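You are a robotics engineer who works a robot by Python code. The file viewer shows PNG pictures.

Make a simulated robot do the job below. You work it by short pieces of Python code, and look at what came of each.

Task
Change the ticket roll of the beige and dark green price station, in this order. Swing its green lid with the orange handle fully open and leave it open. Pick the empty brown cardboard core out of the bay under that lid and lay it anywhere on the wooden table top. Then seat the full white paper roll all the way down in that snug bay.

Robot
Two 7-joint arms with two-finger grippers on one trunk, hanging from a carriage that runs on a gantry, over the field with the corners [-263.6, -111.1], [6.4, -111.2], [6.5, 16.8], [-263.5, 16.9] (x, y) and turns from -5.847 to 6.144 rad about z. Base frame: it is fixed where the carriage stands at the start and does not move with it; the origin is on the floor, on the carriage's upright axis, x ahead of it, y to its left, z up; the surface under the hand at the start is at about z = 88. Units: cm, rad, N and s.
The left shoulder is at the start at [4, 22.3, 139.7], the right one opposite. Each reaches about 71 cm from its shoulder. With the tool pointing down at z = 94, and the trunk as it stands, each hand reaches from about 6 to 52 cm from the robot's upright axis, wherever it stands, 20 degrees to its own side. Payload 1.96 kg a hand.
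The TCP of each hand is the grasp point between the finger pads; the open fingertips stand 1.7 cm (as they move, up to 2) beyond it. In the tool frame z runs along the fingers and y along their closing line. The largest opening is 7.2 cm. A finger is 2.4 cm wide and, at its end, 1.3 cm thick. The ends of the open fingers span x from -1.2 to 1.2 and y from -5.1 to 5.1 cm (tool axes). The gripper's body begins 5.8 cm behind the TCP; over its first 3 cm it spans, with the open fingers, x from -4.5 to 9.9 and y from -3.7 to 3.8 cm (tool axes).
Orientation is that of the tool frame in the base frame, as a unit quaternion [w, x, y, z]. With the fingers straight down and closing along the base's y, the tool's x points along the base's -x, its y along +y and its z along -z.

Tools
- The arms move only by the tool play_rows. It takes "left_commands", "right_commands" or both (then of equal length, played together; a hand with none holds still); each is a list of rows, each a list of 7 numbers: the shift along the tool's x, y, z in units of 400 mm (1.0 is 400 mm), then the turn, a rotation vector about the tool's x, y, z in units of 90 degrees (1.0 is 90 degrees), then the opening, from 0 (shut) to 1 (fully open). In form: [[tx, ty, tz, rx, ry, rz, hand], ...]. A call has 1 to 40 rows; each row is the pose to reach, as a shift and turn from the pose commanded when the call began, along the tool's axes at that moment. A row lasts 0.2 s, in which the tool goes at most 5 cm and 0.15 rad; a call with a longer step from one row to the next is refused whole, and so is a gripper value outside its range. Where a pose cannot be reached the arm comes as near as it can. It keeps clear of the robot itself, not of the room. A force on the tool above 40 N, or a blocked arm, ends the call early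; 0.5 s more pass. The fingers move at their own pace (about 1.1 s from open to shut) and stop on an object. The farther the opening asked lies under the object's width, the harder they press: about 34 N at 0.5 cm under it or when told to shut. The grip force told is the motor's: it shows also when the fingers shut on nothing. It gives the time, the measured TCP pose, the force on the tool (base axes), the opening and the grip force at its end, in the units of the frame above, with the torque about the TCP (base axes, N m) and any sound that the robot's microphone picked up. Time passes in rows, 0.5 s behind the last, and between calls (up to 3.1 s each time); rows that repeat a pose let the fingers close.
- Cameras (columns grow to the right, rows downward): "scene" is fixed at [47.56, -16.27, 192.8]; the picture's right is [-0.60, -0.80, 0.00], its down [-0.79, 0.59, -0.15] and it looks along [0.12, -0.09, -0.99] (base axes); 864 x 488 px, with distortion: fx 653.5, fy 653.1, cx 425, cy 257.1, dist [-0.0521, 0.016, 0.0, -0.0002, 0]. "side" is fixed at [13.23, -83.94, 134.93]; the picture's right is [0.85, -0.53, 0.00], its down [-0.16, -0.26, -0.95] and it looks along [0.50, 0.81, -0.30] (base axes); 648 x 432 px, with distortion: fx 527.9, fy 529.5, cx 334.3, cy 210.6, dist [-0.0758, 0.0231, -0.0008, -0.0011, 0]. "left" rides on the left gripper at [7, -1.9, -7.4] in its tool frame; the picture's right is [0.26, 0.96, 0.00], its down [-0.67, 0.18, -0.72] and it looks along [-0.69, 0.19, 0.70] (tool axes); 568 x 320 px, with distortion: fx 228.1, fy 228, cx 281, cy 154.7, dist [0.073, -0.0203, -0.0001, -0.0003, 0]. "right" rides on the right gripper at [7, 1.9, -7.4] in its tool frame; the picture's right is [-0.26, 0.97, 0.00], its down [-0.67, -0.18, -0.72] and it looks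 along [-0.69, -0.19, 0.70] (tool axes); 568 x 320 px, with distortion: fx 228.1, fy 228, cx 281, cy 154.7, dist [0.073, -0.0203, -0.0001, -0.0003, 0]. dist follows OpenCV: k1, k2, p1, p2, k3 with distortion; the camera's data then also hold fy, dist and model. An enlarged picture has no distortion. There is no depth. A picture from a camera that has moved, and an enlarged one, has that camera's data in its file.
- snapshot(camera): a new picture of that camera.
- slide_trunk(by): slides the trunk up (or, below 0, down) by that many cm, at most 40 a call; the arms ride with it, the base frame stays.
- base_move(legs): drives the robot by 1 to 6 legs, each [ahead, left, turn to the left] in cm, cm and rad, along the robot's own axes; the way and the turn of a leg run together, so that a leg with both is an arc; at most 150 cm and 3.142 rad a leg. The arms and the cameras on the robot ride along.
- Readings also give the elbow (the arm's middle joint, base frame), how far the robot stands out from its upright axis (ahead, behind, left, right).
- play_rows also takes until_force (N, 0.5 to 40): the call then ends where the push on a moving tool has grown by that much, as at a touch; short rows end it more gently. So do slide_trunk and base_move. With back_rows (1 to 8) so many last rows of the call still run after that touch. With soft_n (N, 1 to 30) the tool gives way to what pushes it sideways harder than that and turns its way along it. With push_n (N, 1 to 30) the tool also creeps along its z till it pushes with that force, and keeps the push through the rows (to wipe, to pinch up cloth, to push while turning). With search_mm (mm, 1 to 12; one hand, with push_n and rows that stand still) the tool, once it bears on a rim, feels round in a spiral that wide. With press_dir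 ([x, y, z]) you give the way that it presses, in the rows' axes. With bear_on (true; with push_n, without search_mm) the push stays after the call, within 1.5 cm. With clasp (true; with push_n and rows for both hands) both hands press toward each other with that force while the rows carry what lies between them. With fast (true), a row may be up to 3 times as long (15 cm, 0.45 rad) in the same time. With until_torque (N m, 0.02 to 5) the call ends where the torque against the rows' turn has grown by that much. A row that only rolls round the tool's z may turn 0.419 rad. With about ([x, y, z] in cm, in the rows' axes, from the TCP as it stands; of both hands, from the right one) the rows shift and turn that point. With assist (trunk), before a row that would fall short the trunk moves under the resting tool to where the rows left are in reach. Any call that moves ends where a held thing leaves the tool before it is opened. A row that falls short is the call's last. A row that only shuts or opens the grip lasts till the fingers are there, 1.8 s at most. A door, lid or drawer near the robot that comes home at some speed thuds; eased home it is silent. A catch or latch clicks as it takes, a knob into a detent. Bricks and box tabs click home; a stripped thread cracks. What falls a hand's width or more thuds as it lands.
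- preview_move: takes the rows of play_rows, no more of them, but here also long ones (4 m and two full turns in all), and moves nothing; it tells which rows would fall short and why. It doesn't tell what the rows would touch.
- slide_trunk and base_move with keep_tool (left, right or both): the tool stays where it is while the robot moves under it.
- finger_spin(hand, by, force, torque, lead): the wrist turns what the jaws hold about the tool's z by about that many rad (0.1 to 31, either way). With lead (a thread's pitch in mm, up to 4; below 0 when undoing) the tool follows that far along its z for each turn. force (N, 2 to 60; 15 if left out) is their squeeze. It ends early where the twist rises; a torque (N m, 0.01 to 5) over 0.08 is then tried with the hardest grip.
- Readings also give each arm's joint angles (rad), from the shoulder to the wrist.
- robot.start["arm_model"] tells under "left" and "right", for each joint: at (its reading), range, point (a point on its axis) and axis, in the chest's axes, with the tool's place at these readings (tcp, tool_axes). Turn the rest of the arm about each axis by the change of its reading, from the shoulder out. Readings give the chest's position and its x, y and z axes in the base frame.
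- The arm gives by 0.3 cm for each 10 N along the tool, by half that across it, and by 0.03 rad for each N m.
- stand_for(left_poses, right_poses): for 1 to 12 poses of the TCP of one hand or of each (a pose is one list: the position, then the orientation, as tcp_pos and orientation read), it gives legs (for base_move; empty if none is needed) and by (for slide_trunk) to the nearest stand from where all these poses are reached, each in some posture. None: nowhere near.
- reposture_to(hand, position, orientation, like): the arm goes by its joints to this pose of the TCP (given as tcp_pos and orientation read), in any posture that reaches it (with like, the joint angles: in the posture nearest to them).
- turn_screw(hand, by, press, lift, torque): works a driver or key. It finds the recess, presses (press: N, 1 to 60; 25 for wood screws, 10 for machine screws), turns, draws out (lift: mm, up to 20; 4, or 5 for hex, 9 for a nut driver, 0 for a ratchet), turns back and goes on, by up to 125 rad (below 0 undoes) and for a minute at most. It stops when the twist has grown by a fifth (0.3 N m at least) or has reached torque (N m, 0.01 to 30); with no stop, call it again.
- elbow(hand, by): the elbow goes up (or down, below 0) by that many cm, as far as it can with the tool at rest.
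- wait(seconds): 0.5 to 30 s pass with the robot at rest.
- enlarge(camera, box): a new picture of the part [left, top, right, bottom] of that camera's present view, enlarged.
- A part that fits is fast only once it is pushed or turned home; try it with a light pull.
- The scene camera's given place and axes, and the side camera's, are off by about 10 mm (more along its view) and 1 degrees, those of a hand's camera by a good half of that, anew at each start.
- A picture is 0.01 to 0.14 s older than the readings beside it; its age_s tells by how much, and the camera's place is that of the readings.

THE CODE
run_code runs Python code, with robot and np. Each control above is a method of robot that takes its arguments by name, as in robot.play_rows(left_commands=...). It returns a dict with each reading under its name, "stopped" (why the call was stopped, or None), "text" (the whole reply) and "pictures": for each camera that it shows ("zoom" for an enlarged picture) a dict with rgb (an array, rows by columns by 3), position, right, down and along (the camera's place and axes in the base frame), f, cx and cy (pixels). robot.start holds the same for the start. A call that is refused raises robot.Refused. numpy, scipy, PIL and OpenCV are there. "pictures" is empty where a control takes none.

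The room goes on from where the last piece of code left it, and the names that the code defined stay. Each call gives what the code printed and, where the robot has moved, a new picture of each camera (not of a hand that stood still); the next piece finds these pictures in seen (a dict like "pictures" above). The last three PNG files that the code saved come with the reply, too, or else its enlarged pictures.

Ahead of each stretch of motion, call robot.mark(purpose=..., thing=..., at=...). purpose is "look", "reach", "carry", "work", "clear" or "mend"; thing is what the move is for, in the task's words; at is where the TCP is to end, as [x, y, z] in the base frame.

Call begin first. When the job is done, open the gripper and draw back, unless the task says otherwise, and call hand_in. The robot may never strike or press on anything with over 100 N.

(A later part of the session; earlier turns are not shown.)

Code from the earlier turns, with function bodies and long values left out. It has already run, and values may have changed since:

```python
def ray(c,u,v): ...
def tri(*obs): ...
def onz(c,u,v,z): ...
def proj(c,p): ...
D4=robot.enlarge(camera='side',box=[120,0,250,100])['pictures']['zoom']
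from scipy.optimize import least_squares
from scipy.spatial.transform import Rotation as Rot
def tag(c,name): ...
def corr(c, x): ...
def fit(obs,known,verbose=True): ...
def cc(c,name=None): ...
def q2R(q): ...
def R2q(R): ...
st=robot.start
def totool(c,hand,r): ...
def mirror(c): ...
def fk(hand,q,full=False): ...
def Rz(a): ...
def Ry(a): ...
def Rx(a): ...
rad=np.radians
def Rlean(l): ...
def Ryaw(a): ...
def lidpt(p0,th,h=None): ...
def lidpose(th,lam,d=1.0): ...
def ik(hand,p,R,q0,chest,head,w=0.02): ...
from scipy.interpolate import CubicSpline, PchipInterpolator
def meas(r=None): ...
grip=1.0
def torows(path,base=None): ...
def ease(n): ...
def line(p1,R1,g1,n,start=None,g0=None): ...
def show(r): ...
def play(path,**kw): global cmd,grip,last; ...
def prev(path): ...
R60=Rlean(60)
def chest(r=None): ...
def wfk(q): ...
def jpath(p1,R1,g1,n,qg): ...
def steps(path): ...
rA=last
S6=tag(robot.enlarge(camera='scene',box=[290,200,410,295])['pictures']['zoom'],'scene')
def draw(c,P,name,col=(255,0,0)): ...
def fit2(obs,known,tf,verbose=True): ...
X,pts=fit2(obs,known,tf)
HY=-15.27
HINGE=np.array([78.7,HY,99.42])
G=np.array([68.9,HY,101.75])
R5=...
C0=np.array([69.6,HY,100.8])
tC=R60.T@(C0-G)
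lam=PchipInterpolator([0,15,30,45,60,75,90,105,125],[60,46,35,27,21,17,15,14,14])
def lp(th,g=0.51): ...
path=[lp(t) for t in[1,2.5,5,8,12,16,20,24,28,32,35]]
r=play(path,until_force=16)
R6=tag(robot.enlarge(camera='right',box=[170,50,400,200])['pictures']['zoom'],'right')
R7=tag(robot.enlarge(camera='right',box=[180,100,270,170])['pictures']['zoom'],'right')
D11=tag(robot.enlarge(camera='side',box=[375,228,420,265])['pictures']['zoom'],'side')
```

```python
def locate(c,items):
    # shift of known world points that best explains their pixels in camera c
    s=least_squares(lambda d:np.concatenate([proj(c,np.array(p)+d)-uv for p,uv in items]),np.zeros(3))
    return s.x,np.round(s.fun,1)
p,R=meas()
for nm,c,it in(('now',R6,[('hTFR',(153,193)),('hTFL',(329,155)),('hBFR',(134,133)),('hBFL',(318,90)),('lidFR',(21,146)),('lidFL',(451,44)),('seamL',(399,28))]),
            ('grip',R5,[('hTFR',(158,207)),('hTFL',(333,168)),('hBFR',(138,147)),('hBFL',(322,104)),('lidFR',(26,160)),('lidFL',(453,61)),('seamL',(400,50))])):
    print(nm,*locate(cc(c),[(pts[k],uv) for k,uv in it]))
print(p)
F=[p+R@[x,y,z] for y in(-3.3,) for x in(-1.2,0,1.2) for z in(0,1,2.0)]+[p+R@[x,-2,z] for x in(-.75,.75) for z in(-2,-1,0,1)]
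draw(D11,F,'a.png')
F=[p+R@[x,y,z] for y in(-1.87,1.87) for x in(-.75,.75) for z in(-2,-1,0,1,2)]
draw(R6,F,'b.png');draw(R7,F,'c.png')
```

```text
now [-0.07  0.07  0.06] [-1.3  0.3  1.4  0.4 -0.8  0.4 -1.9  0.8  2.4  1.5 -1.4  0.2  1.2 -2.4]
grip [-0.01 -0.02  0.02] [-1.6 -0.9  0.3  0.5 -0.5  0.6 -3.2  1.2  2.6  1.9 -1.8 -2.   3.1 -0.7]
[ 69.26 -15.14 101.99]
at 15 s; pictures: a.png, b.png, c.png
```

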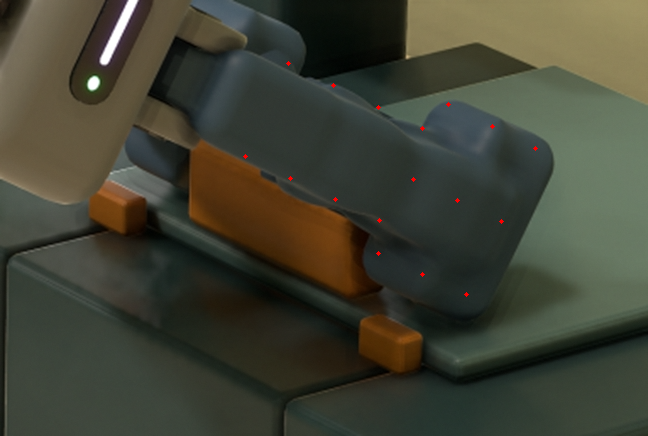

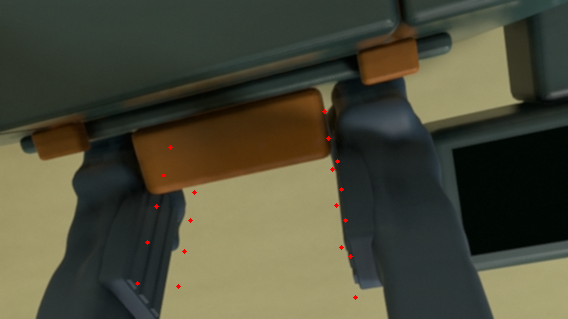

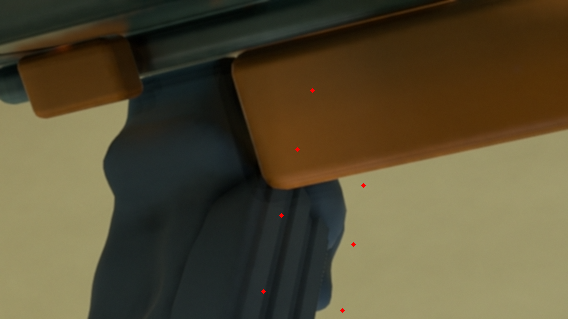

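```python
cmd=[np.array([69.33,-15.21,101.93]),meas()[1]]
R59=Rlean(59)
robot.mark(purpose='mend',thing='orange handle of the green lid',at=[68.75,HY,101.6])
path=[(np.array([69.2,HY,101.95]),R59,.62),(np.array([68.85,HY,101.95]),R59,.62),(np.array([68.75,HY,101.85]),R59,.61)]+[(np.array([68.75,HY,z]),R59,.61) for z in(101.75,101.65,101.55,101.47,101.4)]
r=play(path,until_force=2.5)
R8=tag(robot.enlarge(camera='right',box=[170,50,400,200])['pictures']['zoom'],'right')
D12=tag(robot.enlarge(camera='side',box=[375,228,420,265])['pictures']['zoom'],'side')
```

```text
t 15.6
stopped stopped in row 2 (right hand): the force on the tool changed by as much as was asked; the commanded pose now lies on the row's line, as far along as the tool got
right_tcp_pos [69.2, -15.42, 101.95]
right_orientation [0.494, 0.001, 0.87, -0.001]
right_contact_force [0.0, 0.6, -0.4]
right_wrist_torque [-0.01, -0.01, 0.0]
right_gripper_width 4.47
right_grasp_force 0.1
right_joint angles [2.15, 0.483, -0.66, 2.115, 0.251, 0.929, 0.677]
right_elbow [48.44, -6.89, 136.18]
chest position [5.6, -13.17, 125.69]
>> right joints allow a turn about the tool's z of: [3.142, -6.283]
>> stopped in row 2 (right hand): the force on the tool changed by as much as was asked; the commanded pose now lies on the row's line, as far along as the tool got
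meas-cmd [ 0.45 -0.15  0.55] [-0.04 -0.18 -0.16]
at 16 s; pictures: scene, right, side, 049_zoom.png, 050_zoom.png
```

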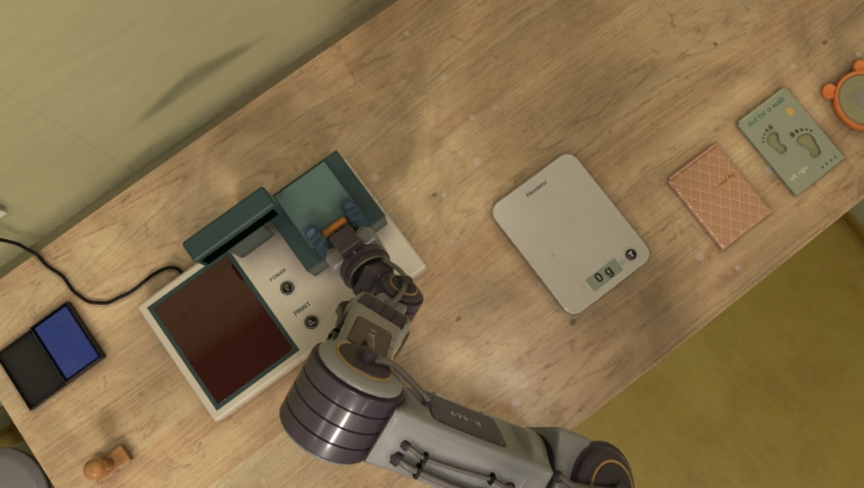

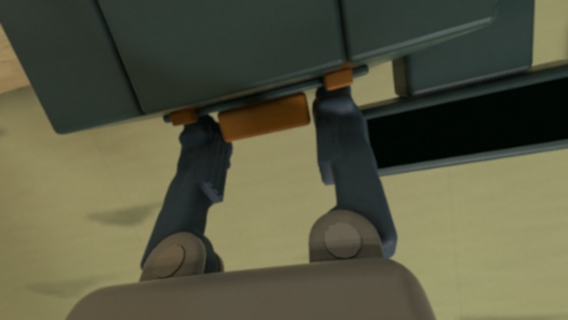

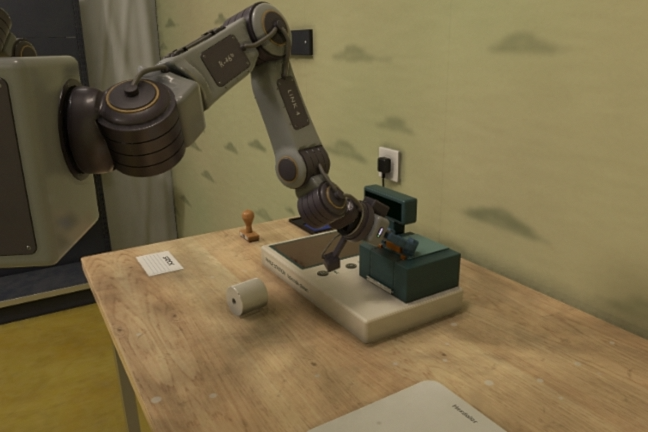

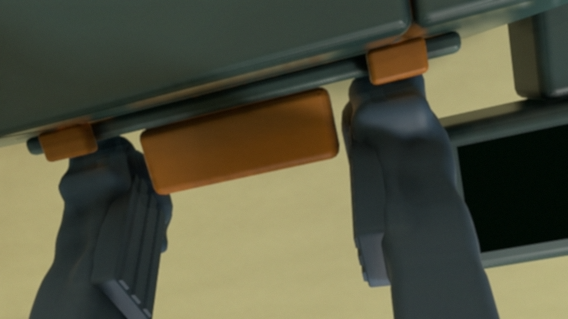

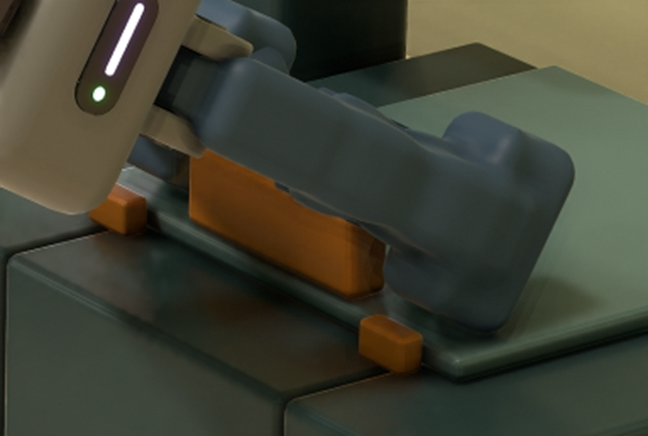

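```python
d,res_=locate(cc(R8),[(pts[k],uv) for k,uv in[('hTFR',(159,194)),('hTFL',(338,155)),('hBFR',(142,132)),('hBFL',(327,89)),('lidFR',(27,145)),('lidFL',(460,42)),('seamL',(409,27))]])
print(d,res_);cmd=[meas()[0]-d,meas()[1]];print(cmd[0])
path=[(np.array([68.95,HY,101.93]),R59,.62),(np.array([68.75,HY,101.85]),R59,.62)]+[(np.array([68.75,HY,z]),R59,.62) for z in(101.75,101.65,101.55,101.47,101.4)]
r=play(path,until_force=2.5)
R8=tag(robot.enlarge(camera='right',box=[170,50,400,200])['pictures']['zoom'],'right')
D12=tag(robot.enlarge(camera='side',box=[375,228,420,265])['pictures']['zoom'],'side')
```

```text
[-0.09  0.02 -0.  ] [-0.3 -0.9  0.3 -0.5 -1.9  1.1 -3.   0.7  2.8  2.7 -1.7  0.5  2.9 -2.5]
[ 69.29 -15.44 101.95]
t 17.5
stopped stopped in row 7 (right hand): the force on the tool changed by as much as was asked; the commanded pose now lies on the row's line, as far along as the tool got
right_tcp_pos [68.49, -15.15, 101.76]
right_orientation [0.495, 0.001, 0.869, -0.001]
right_contact_force [0.0, 0.4, 0.1]
right_wrist_torque [0.02, -0.03, -0.02]
right_gripper_width 4.47
right_grasp_force 0.2
right_joint angles [2.147, 0.489, -0.628, 2.133, 0.305, 0.948, 0.709]
right_elbow [48.27, -6.94, 136.06]
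chest position [5.6, -13.17, 125.68]
>> right joints allow a turn about the tool's z of: [3.142, -6.283]
>> stopped in row 7 (right hand): the force on the tool changed by as much as was asked; the commanded pose now lies on the row's line, as far along as the tool got
meas-cmd [-0.26  0.12  0.36] [-0.04 -0.33 -0.16]
at 17 s; pictures: scene, right, side, 053_zoom.png, 054_zoom.png
```

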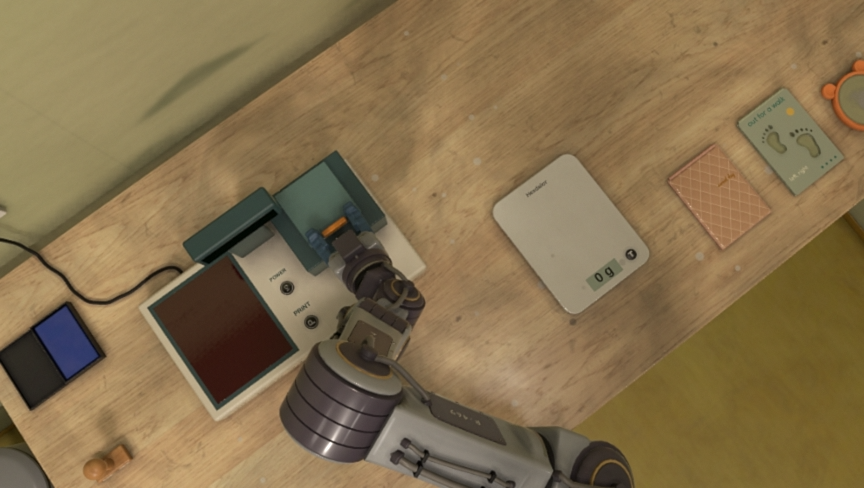

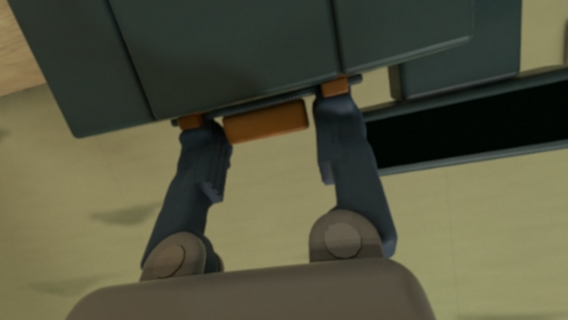

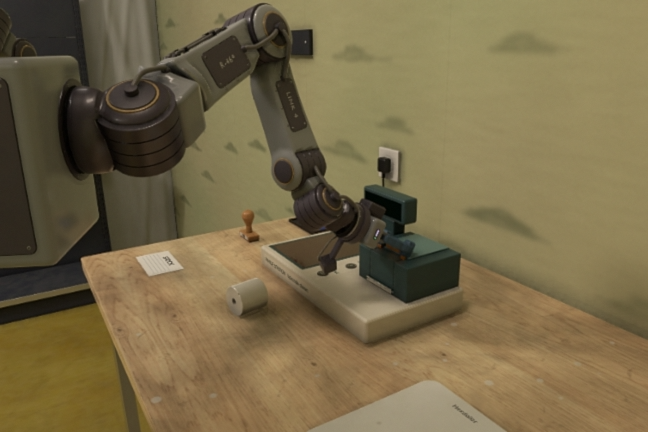

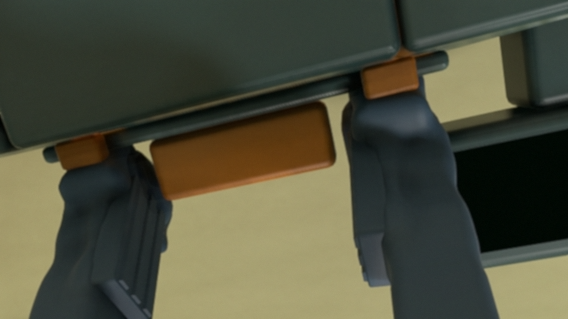

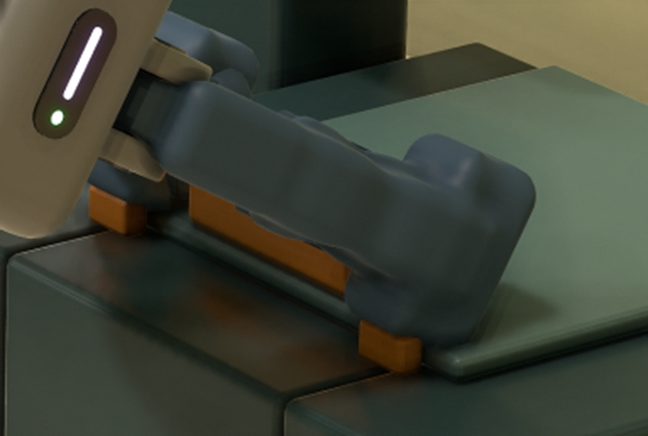

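```python
robot.mark(purpose='reach',thing='orange handle of the green lid',at=cmd[0].tolist())
r=play([(cmd[0],cmd[1],0.3)])
R9=tag(robot.enlarge(camera='right',box=[170,50,400,200])['pictures']['zoom'],'right')
R10=tag(robot.enlarge(camera='right',box=[180,100,270,170])['pictures']['zoom'],'right')
S9=tag(robot.enlarge(camera='scene',box=[295,195,385,265])['pictures']['zoom'],'scene')
```

```text
t 18.4
stopped None
right_tcp_pos [68.49, -15.13, 101.77]
right_orientation [0.494, 0.001, 0.87, 0.0]
right_contact_force [-1.1, 1.0, 0.9]
right_wrist_torque [-0.16, -0.08, -0.26]
right_gripper_width 3.99
right_grasp_force 32.1
right_joint angles [2.147, 0.489, -0.63, 2.133, 0.302, 0.948, 0.709]
right_elbow [48.27, -6.94, 136.06]
chest position [5.6, -13.17, 125.69]
>> left_mean force: [0.05, -0.11, -0.26]
>> right_mean force: [-0.12, 0.14, 0.23]
>> right joints allow a turn about the tool's z of: [3.142, -6.283]
meas-cmd [0.   0.02 0.01] [0.1  0.16 0.06]
at 18 s; pictures: scene, right, side, 057_zoom.png, 058_zoom.png, 059_zoom.png
```

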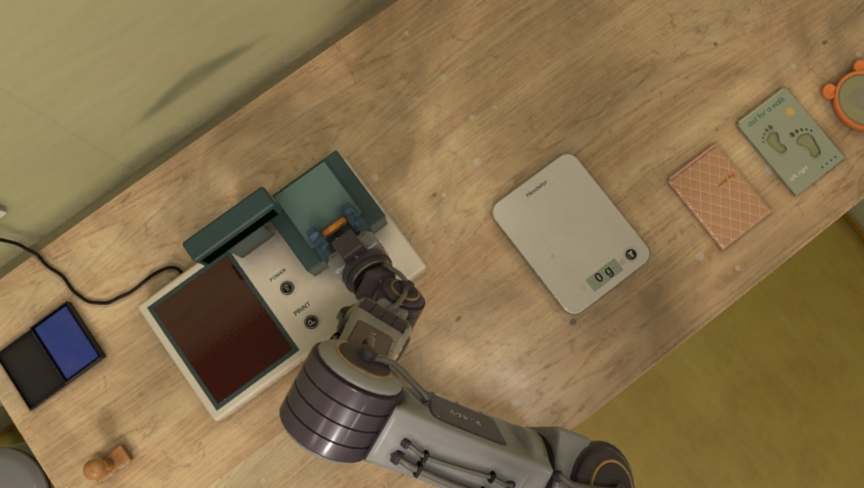

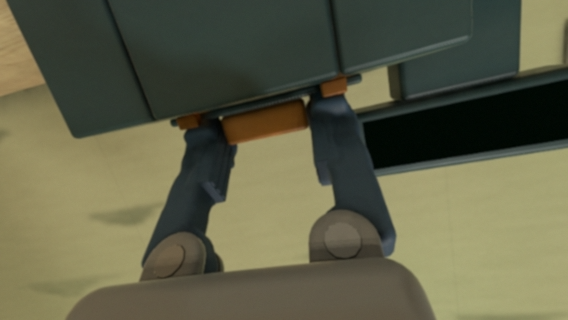

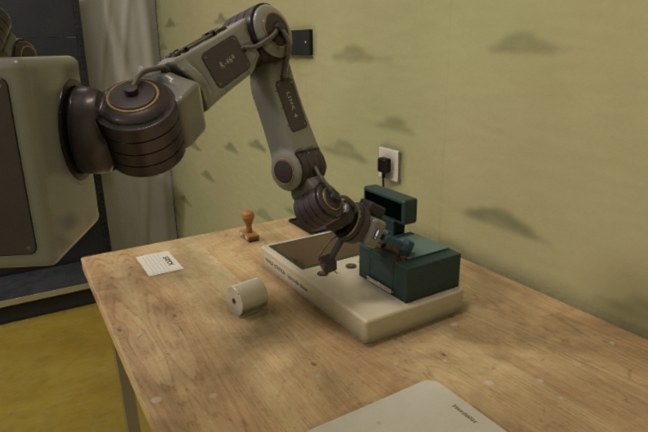

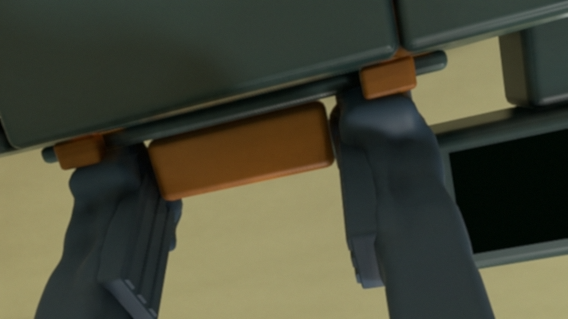

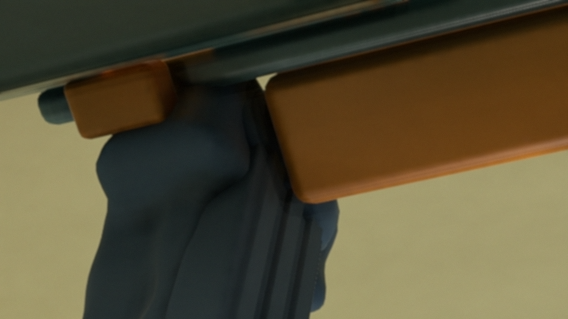

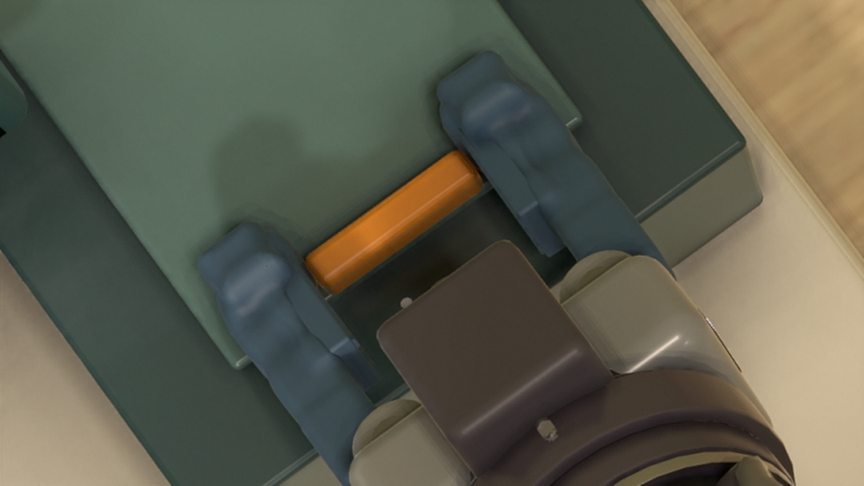

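```python
G=np.array([68.55,HY,101.75]);Rg=Rlean(59.2);cmd=[G.copy(),Rg]
C0=np.array([69.45,HY,100.8]);tC=Rg.T@(C0-G);print(tC)
lam=PchipInterpolator([0,15,30,45,60,75,90,105,125],[59.2,45,33,25,20,16.5,15,14,14])
def lp(th,g=0.3):
    R=Rlean(float(lam(th)));return (lidpt(C0,th)-R@tC,R,g)
path=[lp(t) for t in[1,2.5,5,8,12,16,20,24,28,32,35]]
robot.mark(purpose='work',thing='green lid',at=lp(105)[0].tolist())
r=play(path,until_force=25)
S8=tag(robot.enlarge(camera='scene',box=[255,145,395,265])['pictures']['zoom'],'scene')
D10=tag(robot.enlarge(camera='side',box=[365,190,470,275])['pictures']['zoom'],'side')
R11=tag(robot.enlarge(camera='right',box=[170,50,400,200])['pictures']['zoom'],'right')
```

```text
[0.36 0.   1.26]
t 21.8
stopped None
right_tcp_pos [71.34, -15.11, 107.17]
right_orientation [0.253, -0.003, 0.967, 0.002]
right_contact_force [-4.5, 0.7, 2.1]
right_wrist_torque [-0.03, 0.15, -0.1]
right_gripper_width 3.99
right_grasp_force 32.3
right_joint angles [2.456, 0.412, -1.047, 1.876, -0.318, -0.033, 0.283]
right_elbow [45.4, -10.4, 142.56]
chest position [5.55, -13.16, 125.69]
>> right joints allow a turn about the tool's z of: [2.967, -3.84]
meas-cmd [-0.25  0.16  0.05] [0.13 0.64 0.39]
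at 22 s; pictures: scene, right, side, 062_zoom.png, 063_zoom.png, 064_zoom.png
```

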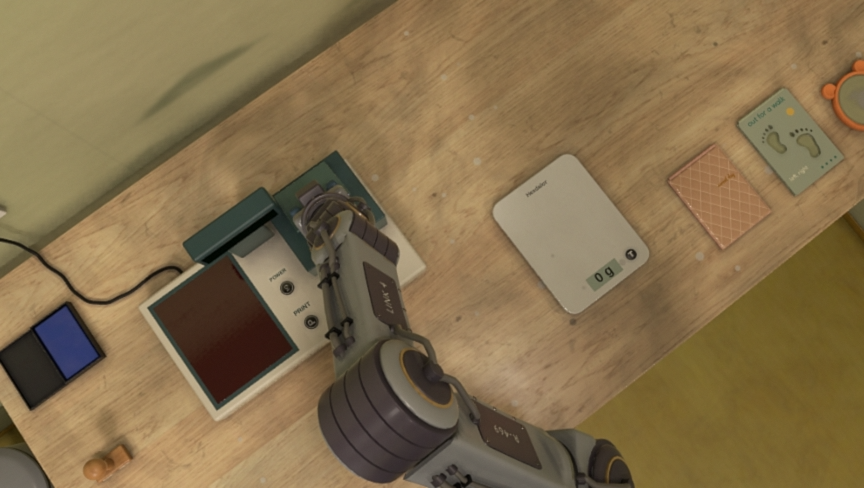

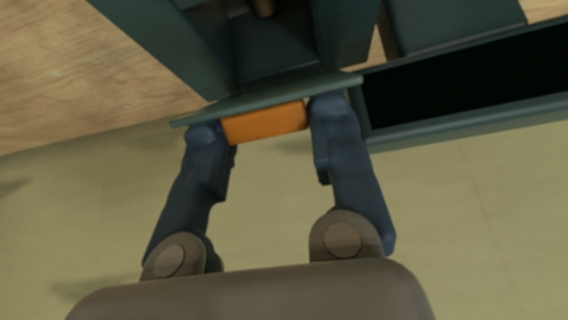

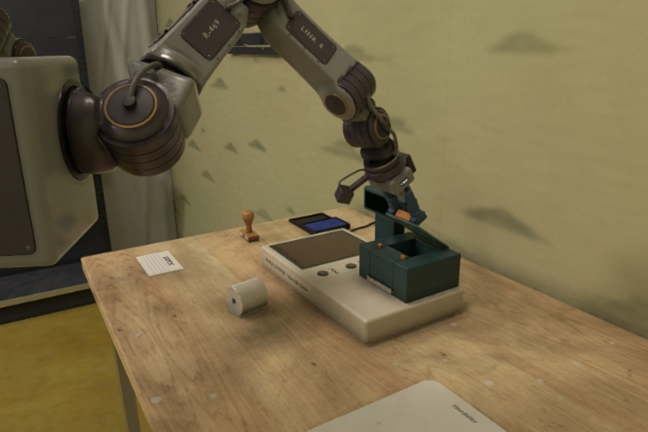

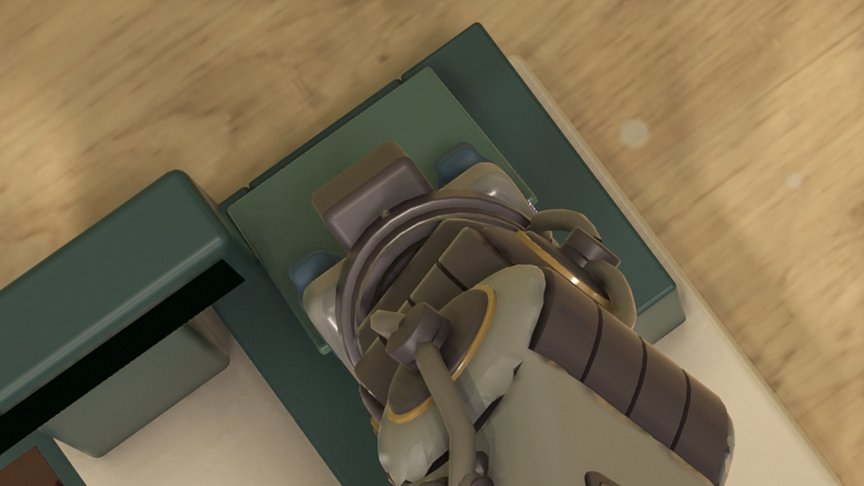

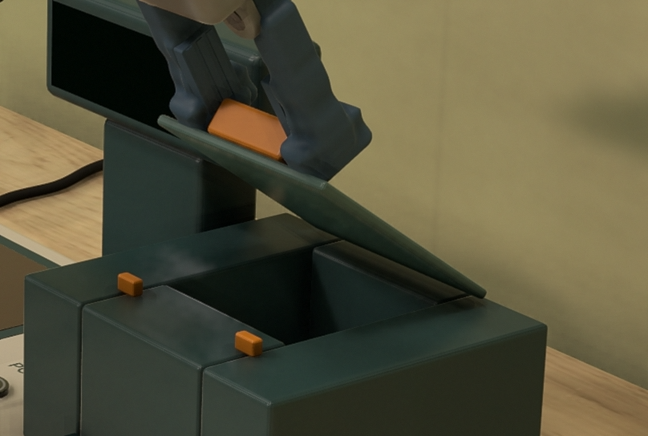

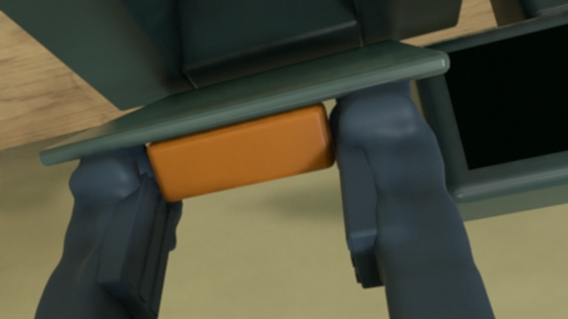

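```python
def lp(th,g=0.3,dr=0.0):
    R=Rlean(float(lam(th)));c=lidpt(C0,th);u=(c-HINGE)/np.linalg.norm(c-HINGE)
    return (c+dr*u-R@tC,R,g)
path=[lp(t,dr=min(0.15,0.03*(i+1))) for i,t in enumerate([37,40,44,49,54,59,64,69,74,78,82,85])]
r=play(path,until_force=15)
D10=tag(robot.enlarge(camera='side',box=[365,180,480,275])['pictures']['zoom'],'side')
R11=tag(robot.enlarge(camera='right',box=[170,50,400,200])['pictures']['zoom'],'right')
```

```text
t 25.8
stopped None
right_tcp_pos [79.26, -15.2, 110.15]
right_orientation [0.133, -0.002, 0.991, 0.003]
right_contact_force [-1.8, 2.0, 0.4]
right_wrist_torque [0.01, 0.09, 0.0]
right_gripper_width 3.99
right_grasp_force 32.1
right_joint angles [2.409, 0.714, -0.979, 1.152, -0.379, -0.73, 0.349]
right_elbow [50.18, -14.86, 138.26]
chest position [5.58, -13.14, 125.69]
>> right joints allow a turn about the tool's z of: [4.014, -4.363]
meas-cmd [-0.03  0.07 -0.06] [0.31 0.12 0.27]
at 26 s; pictures: scene, right, side, 067_zoom.png, 068_zoom.png
```

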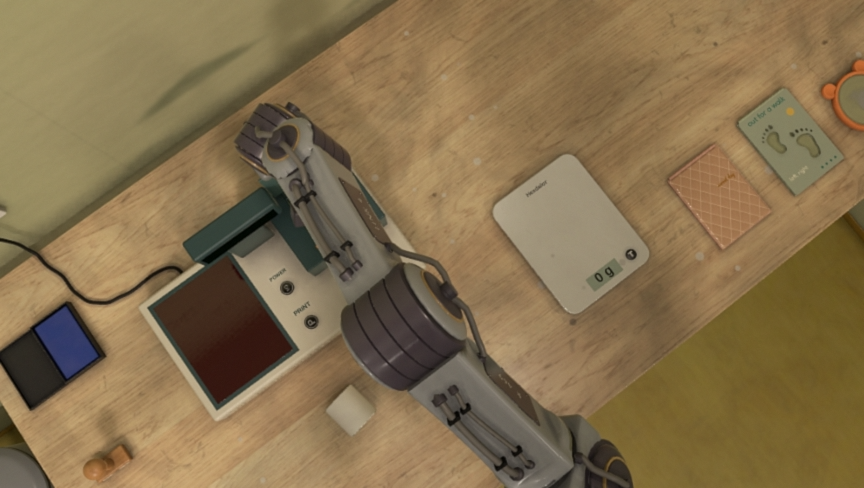

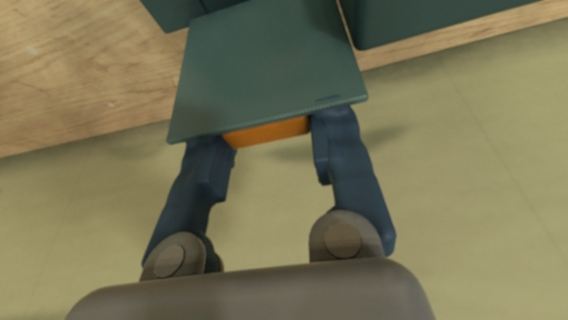

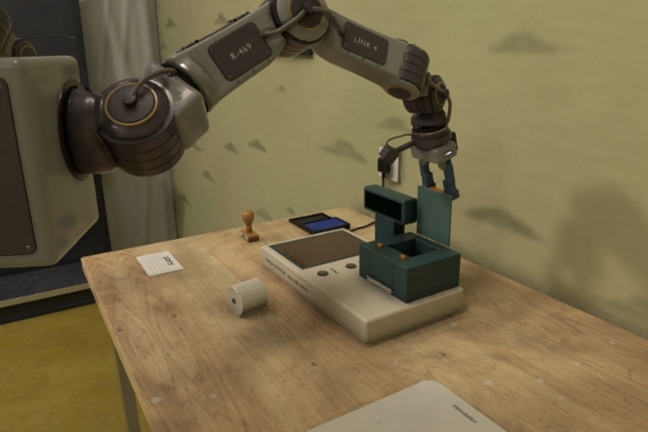

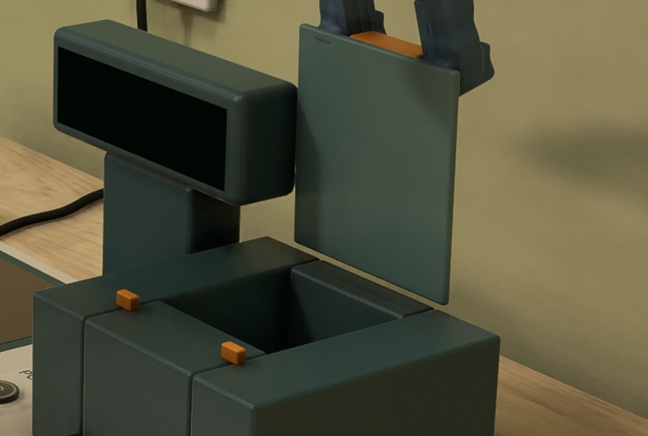

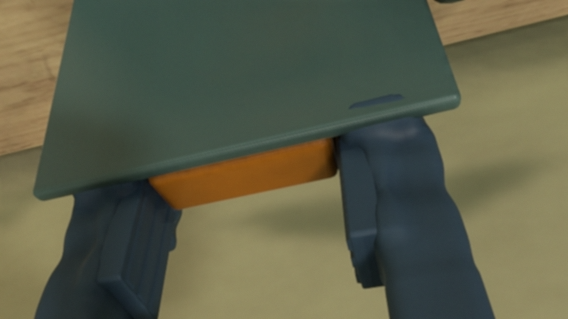

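```python
lam=PchipInterpolator([60,75,85,95,105,115,130],[20,16.5,float(lam(85)),14,14,16,20])
path=[lp(t,dr=.15) for t in np.arange(87,127,2.0)]
prev(path)
r=play(path,until_force=5)
D10=tag(robot.enlarge(camera='side',box=[365,180,490,275])['pictures']['zoom'],'side')
R11=tag(robot.enlarge(camera='right',box=[140,20,400,200])['pictures']['zoom'],'right')
```

```text
every row is in reach
t 28.5
stopped stopped in row 11 (right hand): the force on the tool changed by as much as was asked; the commanded pose now lies on the row's line, as far along as the tool got
right_tcp_pos [81.72, -15.23, 109.58]
right_orientation [0.109, 0.0, 0.994, 0.003]
right_contact_force [-2.2, 1.9, -1.2]
right_wrist_torque [-0.04, 0.29, -0.01]
right_gripper_width 3.99
right_grasp_force 32.6
right_joint angles [2.29, 0.873, -0.827, 0.829, -0.358, -0.932, 0.36]
right_elbow [52.0, -16.69, 134.22]
chest position [5.56, -13.14, 125.68]
>> right joints allow a turn about the tool's z of: [3.84, -4.014]
>> stopped in row 11 (right hand): the force on the tool changed by as much as was asked; the commanded pose now lies on the row's line, as far along as the tool got
meas-cmd [-3.46  0.04  1.96] [0.34 6.02 0.06]
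at 28 s; pictures: scene, right, side, 072_zoom.png, 073_zoom.png
```

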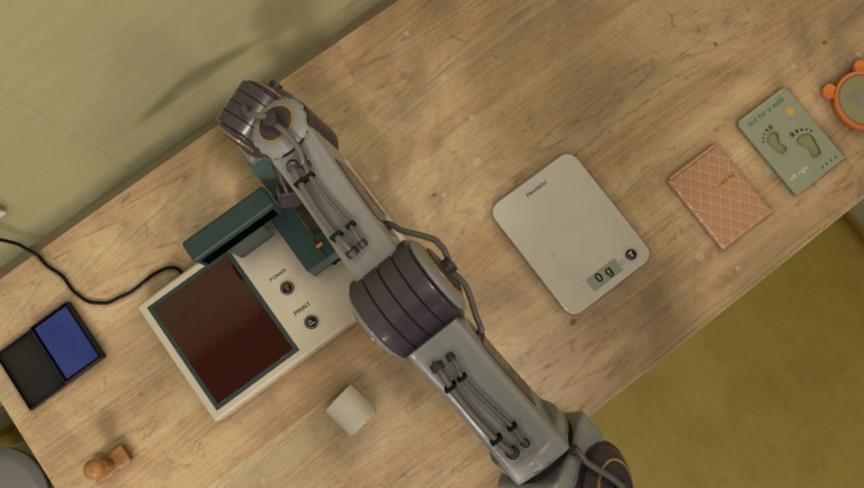

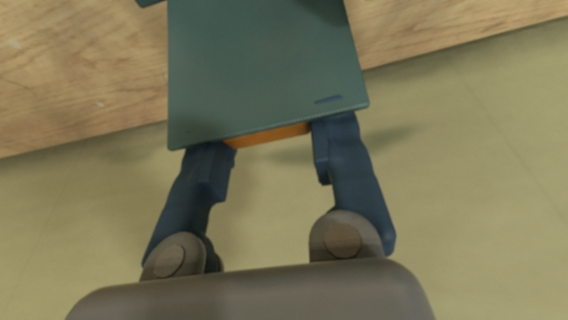

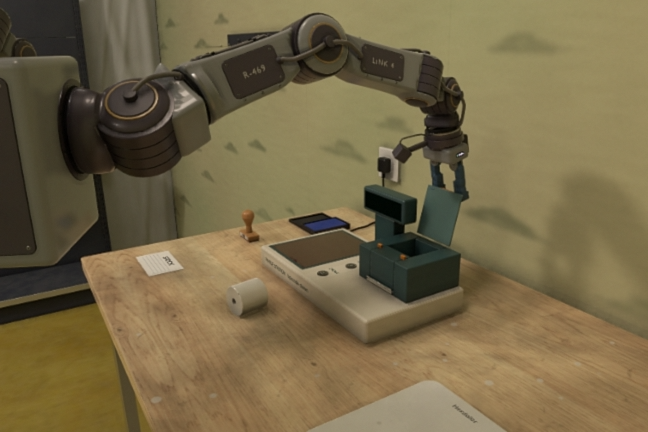

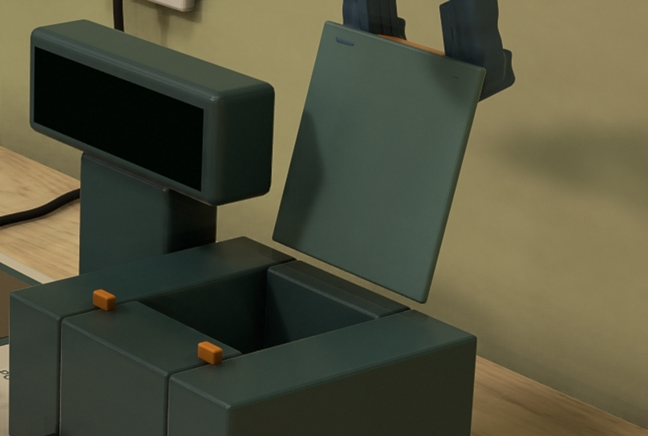

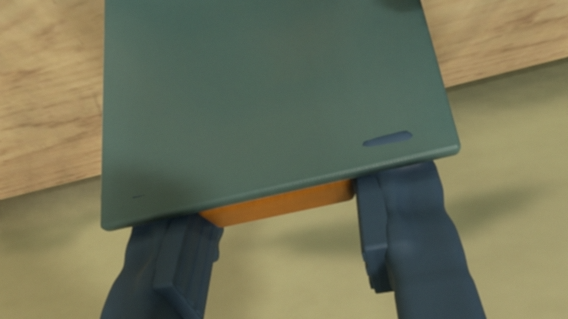

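```python
def ony(c,u,v,y):
    o,d=ray(c,u,v);return o+d*(y-o[1])/d[1]
def lidang(c,f,b,y=-19.75):
    a=ony(cc(c),*f,y);h=ony(cc(c),*b,y);d=a-h
    return a,h,np.degrees(np.arctan2(d[2],-d[0]))
print(lidang(D10,(484,68),(423,302)),lidang(D10,(326,21),(273,239),-10.8))
r=robot.wait(seconds=1.0);last=r;show(r)
p,R=meas();F=np.array(r['right_contact_force']);T=np.array(r['right_wrist_torque'])
print('torque about hinge',(T+np.cross((p-HINGE)/100,F))[1])
# rigid swing about the hinge
def rigid(dth,p,R): return (HINGE+Ry(rad(dth))@(p-HINGE),Ry(rad(dth))@R,0.3)
prev([rigid(a,p,R) for a in range(1,14)])
for uv in [(138,297),(243,355),(268,268),(388,320),(268,341)]: print(onz(cc(D10),*uv,99.22))
```

```text
(array([ 81.17, -19.75, 109.07]), array([ 78.65, -19.75,  99.88]), np.float64(105.29508037979602)) (array([ 81.11, -10.8 , 109.03]), array([ 78.68, -10.8 ,  99.83]), np.float64(104.82338812199849))
t 29.5
stopped None
right_tcp_pos [81.71, -15.19, 109.53]
right_orientation [0.114, 0.001, 0.994, 0.004]
right_contact_force [-3.8, 2.5, -2.7]
right_wrist_torque [0.13, 0.31, -0.01]
right_gripper_width 3.99
right_grasp_force 32.0
right_joint angles [2.295, 0.866, -0.836, 0.845, -0.358, -0.918, 0.36]
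right_elbow [51.92, -16.56, 134.51]
chest position [5.43, -13.19, 125.69]
>> left_mean force: [-0.05, -0.04, -0.38]
>> right_mean force: [-3.59, 2.23, -2.3]
torque about hinge 0.007089999999999763
right hand would fall short: row 9, 10, 11, 12, 13 (row 9: the arm is stretched; short by 0.4 cm and 0.035 rad; no clear posture reaches the last pose from here; it does with the tool turned by [0.0, -0.524, 0.0] rad about the base axes; with assist the robot looks for a place from which the rows are in reach)
[ 70.71 -11.76  99.22]
[ 70.27 -18.79  99.22]
[ 77.29 -12.12  99.22]
[ 77.36 -19.2   99.22]
[ 71.99 -18.25  99.22]
at 29 s; pictures: scene, side
```

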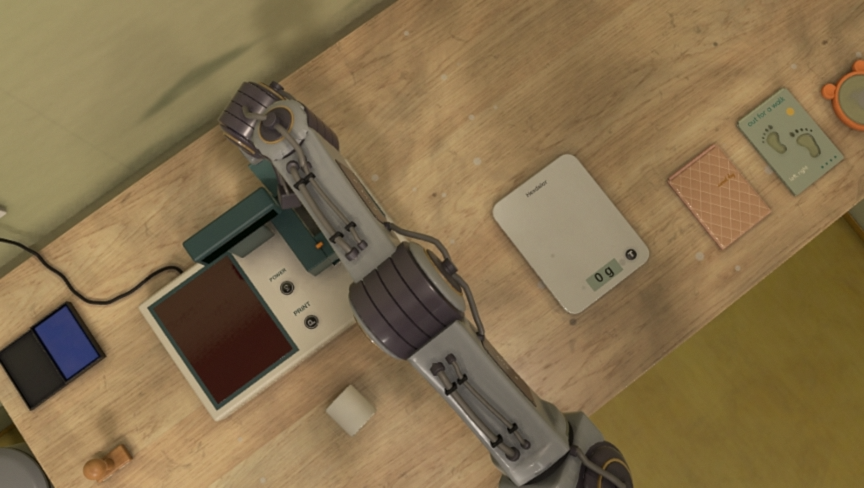

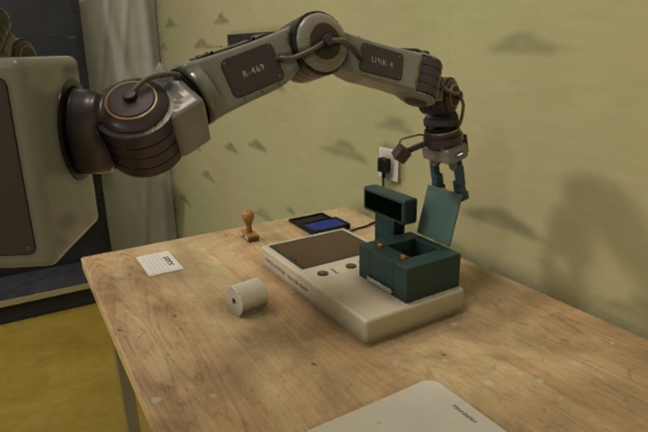

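```python
HINGE=np.array([78.9,HY,99.6]);cmd=list(meas());p,R=cmd
path=[rigid(a,p,R) for a in np.arange(.8,8.1,.8)]
r=play(path,until_force=4)
D10=tag(robot.enlarge(camera='side',box=[365,180,490,275])['pictures']['zoom'],'side')
p,R=meas();F=np.array(r['right_contact_force']);T=np.array(r['right_wrist_torque'])
print('torque about hinge',(T+np.cross((p-HINGE)/100,F))[1])
```

```text
t 30.6
stopped stopped in row 3 (right hand): the force on the tool changed by as much as was asked; the commanded pose now lies on the row's line, as far along as the tool got
right_tcp_pos [81.8, -15.18, 109.51]
right_orientation [0.106, 0.0, 0.994, 0.003]
right_contact_force [-2.3, 2.8, -1.6]
right_wrist_torque [0.0, 0.06, -0.01]
right_gripper_width 3.99
right_grasp_force 32.5
right_joint angles [2.281, 0.883, -0.813, 0.808, -0.356, -0.953, 0.36]
right_elbow [52.16, -17.0, 133.95]
chest position [5.56, -13.17, 125.65]
>> right joints allow a turn about the tool's z of: [3.665, -3.84]
>> stopped in row 3 (right hand): the force on the tool changed by as much as was asked; the commanded pose now lies on the row's line, as far along as the tool got
meas-cmd [-1.26  0.01  0.47] [-0.12 -7.09  0.11]
torque about hinge -0.12153000000000036
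at 31 s; pictures: scene, side, 079_zoom.png
```

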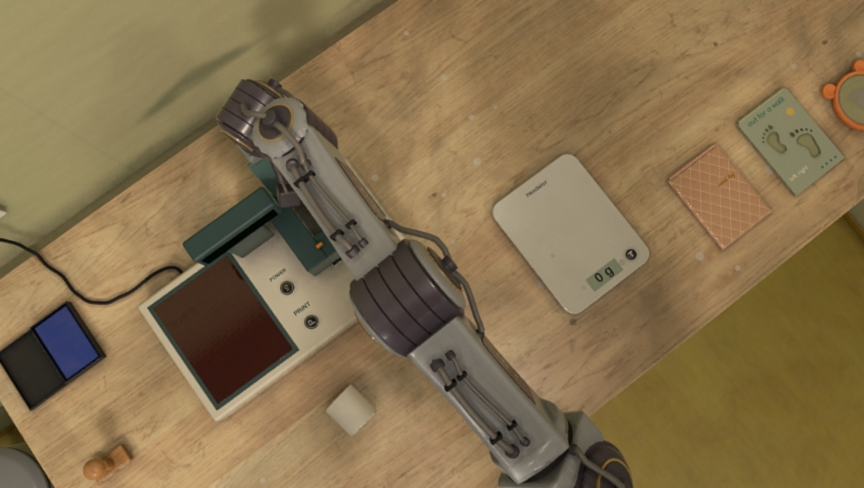

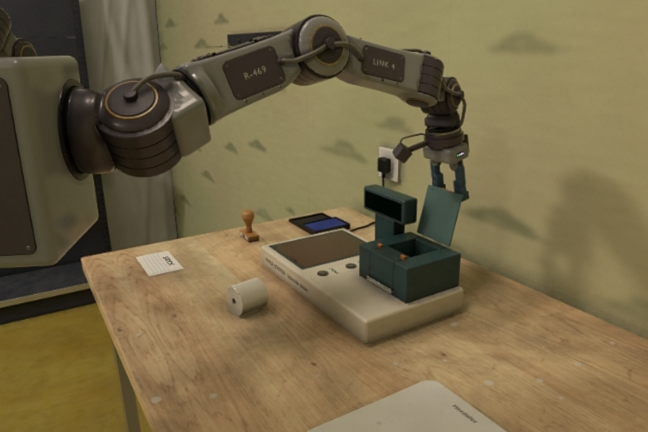

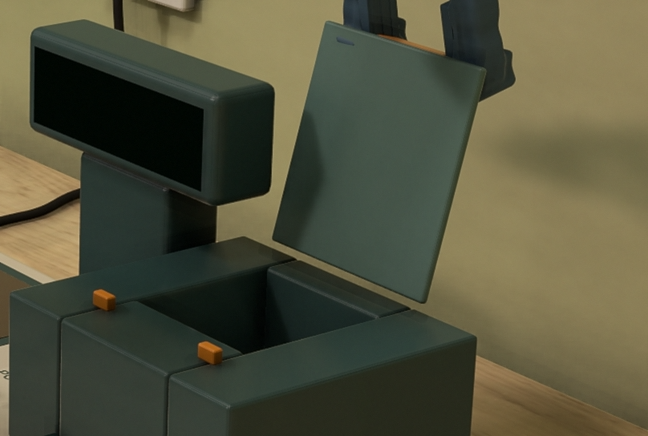

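```python
D13=tag(robot.enlarge(camera='side',box=[380,95,500,205])['pictures']['zoom'],'side')
D14=tag(robot.enlarge(camera='side',box=[365,225,445,268])['pictures']['zoom'],'side')
# rear block of the gripper, from the earlier pictures at the pre-grasp
for uv in[(433,327),(533,262)]:
    for z in(-6,-7,-8):
        o,d=ray(totool(cc(S6),'right',rA),*uv);print(uv,o+d*(z-o[2])/d[2])
for uv,y in[((564,92),-2),((510,75),-3.5),((275,90),-3.5)]:
    o,d=ray(totool(cc(D4),'right',st),*uv);print(uv,o+d*(y-o[1])/d[1])
for uv,y in[((321,175),-2),((288,165),-3.5)]:
    o,d=ray(totool(cc(D4),'left',st),*uv);print(uv,o+d*(y-o[1])/d[1])
```

```text
(433, 327) [-5.27  1.4  -6.  ]
(433, 327) [-6.45  1.38 -7.  ]
(433, 327) [-7.64  1.37 -8.  ]
(533, 262) [-5.05 -1.53 -6.  ]
(533, 262) [-6.24 -1.49 -7.  ]
(533, 262) [-7.42 -1.45 -8.  ]
(564, 92) [-4.29 -2.   -5.53]
(510, 75) [-2.19 -3.5  -5.84]
(275, 90) [ 3.92 -3.5  -5.36]
(321, 175) [-4.01 -2.   -5.48]
(288, 165) [-2.36 -3.5  -5.81]
at 31 s; pictures: 081_zoom.png, 082_zoom.png
```

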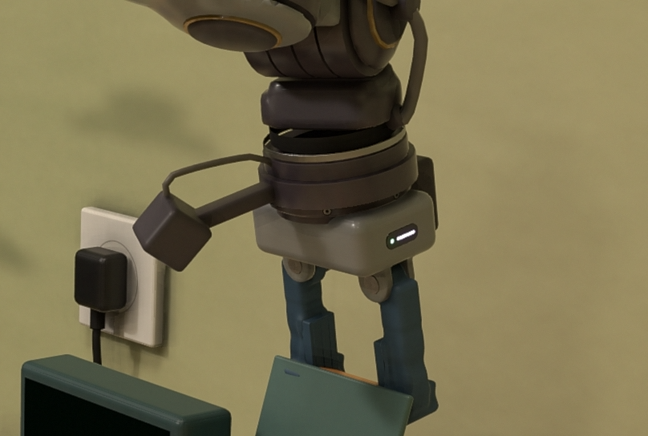

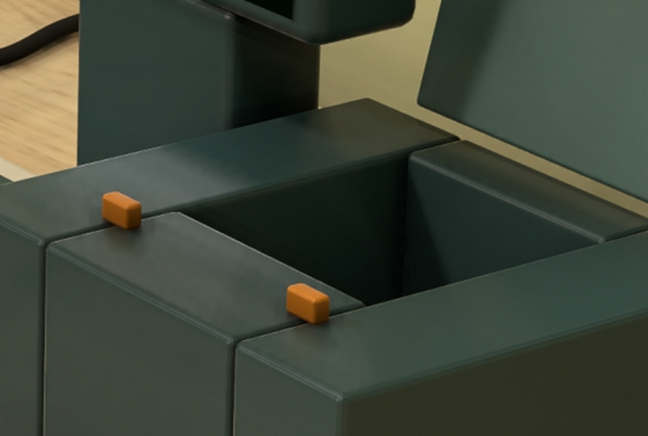

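```python
for uv in [(175,212),(365,306),(410,152),(603,241)]: print(onz(cc(D14),*uv,99.2))
def spline(keys,n,start=None,g0=None):
    # keys: list of (p,R,g); smooth path through them, eased at both ends
    p0,R0=start or cmd;K=[(p0,R0,grip if g0 is None else g0)]+keys
    P=np.array([k[0] for k in K],float);Rs=Rot.from_matrix([k[1] for k in K])
    rv=np.array([(r*Rs[0].inv()).as_rotvec() for r in Rs])
    d=np.maximum(np.linalg.norm(np.diff(P,axis=0),axis=1),[25*(Rs[i+1]*Rs[i].inv()).magnitude() for i in range(len(K)-1)])
    t=np.concatenate([[0],np.cumsum(d+1e-3)]);t/=t[-1]
    fp=PchipInterpolator(t,P);fr=PchipInterpolator(t,rv);fg=PchipInterpolator(t,[k[2] for k in K])
    return [(fp(min(s,1)),(Rot.from_rotvec(fr(min(s,1)))*Rs[0]).as_matrix(),float(np.clip(fg(min(s,1)),0,1))) for s in ease(n)]
cmd=list(meas());p,R=cmd
ABOVE=np.array([73.6,HY,105.0])
path=[(p,R,.68)]*3+spline([(p+[0.9,0,2.6],Rlean(13),.68),(p+[0.2,0,3.8],Rlean(13),.66),(np.array([77.0,HY,113.0]),Rlean(10),.58),(np.array([74.2,HY,110.0]),Rlean(6),.5),(ABOVE,Rlean(4),.45)],16,g0=.68)
for q in path: print(q[0],round(q[2],2))
print(steps(path));prev(path)
```

```text
[ 70.35 -12.    99.2 ]
[ 70.32 -18.7   99.2 ]
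[ 77.4  -11.99  99.2 ]
[ 77.24 -18.74  99.2 ]
[ 81.8  -15.18 109.51] 0.68
[ 81.8  -15.18 109.51] 0.68
[ 81.8  -15.18 109.51] 0.68
[ 82.19 -15.18 110.04] 0.68
[ 82.53 -15.18 110.78] 0.68
[ 82.69 -15.18 111.7 ] 0.68
[ 82.45 -15.18 112.88] 0.67
[ 81.55 -15.18 113.3 ] 0.65
[ 80.15 -15.21 113.26] 0.63
[ 78.49 -15.25 113.15] 0.61
[ 77.01 -15.27 113.  ] 0.58
[ 75.73 -15.27 112.31] 0.55
[ 74.66 -15.27 111.02] 0.52
[ 74.14 -15.27 109.76] 0.5
[ 73.91 -15.27 108.6 ] 0.48
[ 73.74 -15.27 107.47] 0.47
[ 73.65 -15.27 106.44] 0.46
[ 73.61 -15.27 105.6 ] 0.45
[ 73.6  -15.27 105.  ] 0.45
(np.float64(1.67), 0.028)
every row is in reach
at 31 s; pictures: scene, side
```

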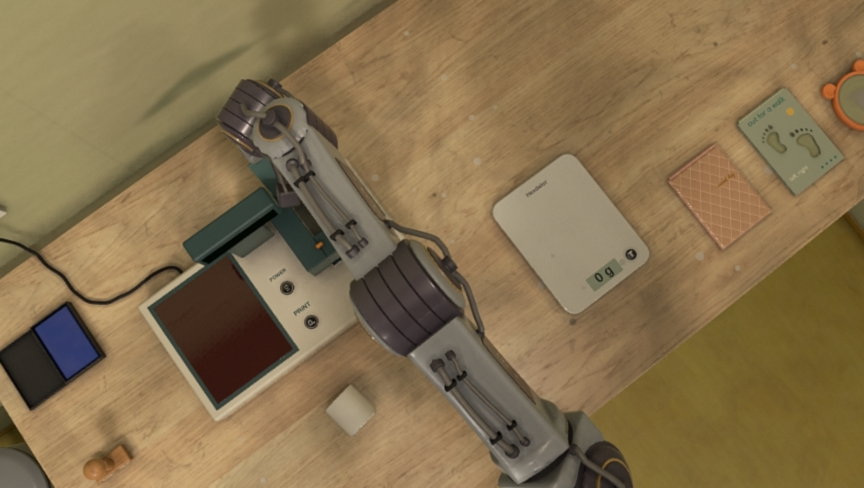

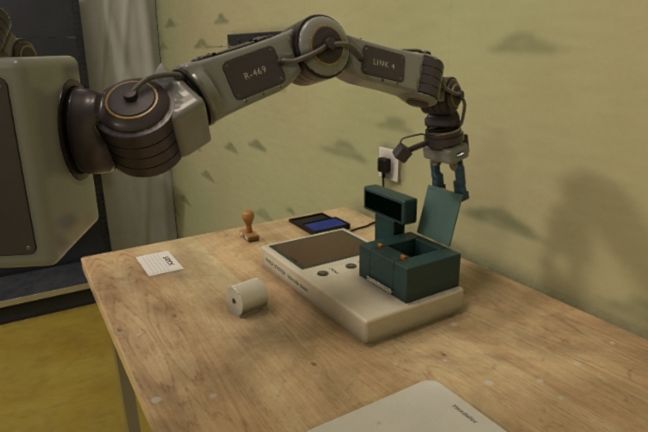

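```python
robot.mark(purpose='clear',thing='green lid',at=path[7][0].tolist())
r=play(path[:3])
robot.mark(purpose='reach',thing='empty brown cardboard core',at=[73.8,HY,95.0])
r=play(path[3:])
rB=last
R12=tag(robot.enlarge(camera='right',box=[140,0,400,146])['pictures']['zoom'],'right')
D15=tag(robot.enlarge(camera='side',box=[365,180,490,275])['pictures']['zoom'],'side')
```

```text
t 31.8
stopped None
right_tcp_pos [82.01, -15.07, 109.82]
right_orientation [0.106, 0.0, 0.994, 0.003]
right_contact_force [0.2, 0.4, -0.2]
right_wrist_torque [0.01, -0.01, 0.0]
right_gripper_width 4.88
right_grasp_force 0.1
right_joint angles [2.278, 0.888, -0.806, 0.791, -0.354, -0.965, 0.36]
right_elbow [52.1, -16.57, 134.04]
chest position [5.59, -13.21, 125.65]
>> left_mean force: [0.06, 0.03, 0.0]
>> right_mean force: [-0.53, 0.73, -0.44]
>> right joints allow a turn about the tool's z of: [3.665, -3.84]
meas-cmd [0.21 0.11 0.31] [0. 0. 0.]
t 35.4
stopped None
right_tcp_pos [73.74, -15.3, 105.24]
right_orientation [0.038, -0.002, 0.999, -0.002]
right_contact_force [0.3, -0.4, -0.3]
right_wrist_torque [-0.01, -0.03, 0.03]
right_gripper_width 3.28
right_grasp_force 0.1
right_joint angles [2.382, 0.705, -0.941, 1.318, -0.382, -0.747, 0.33]
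right_elbow [50.07, -14.3, 137.67]
chest position [5.59, -13.21, 125.65]
>> right joints allow a turn about the tool's z of: [3.84, -4.014]
meas-cmd [ 0.14 -0.03  0.24] [-0.24 -0.36  0.22]
at 35 s; pictures: scene, right, side, 087_zoom.png, 088_zoom.png
```

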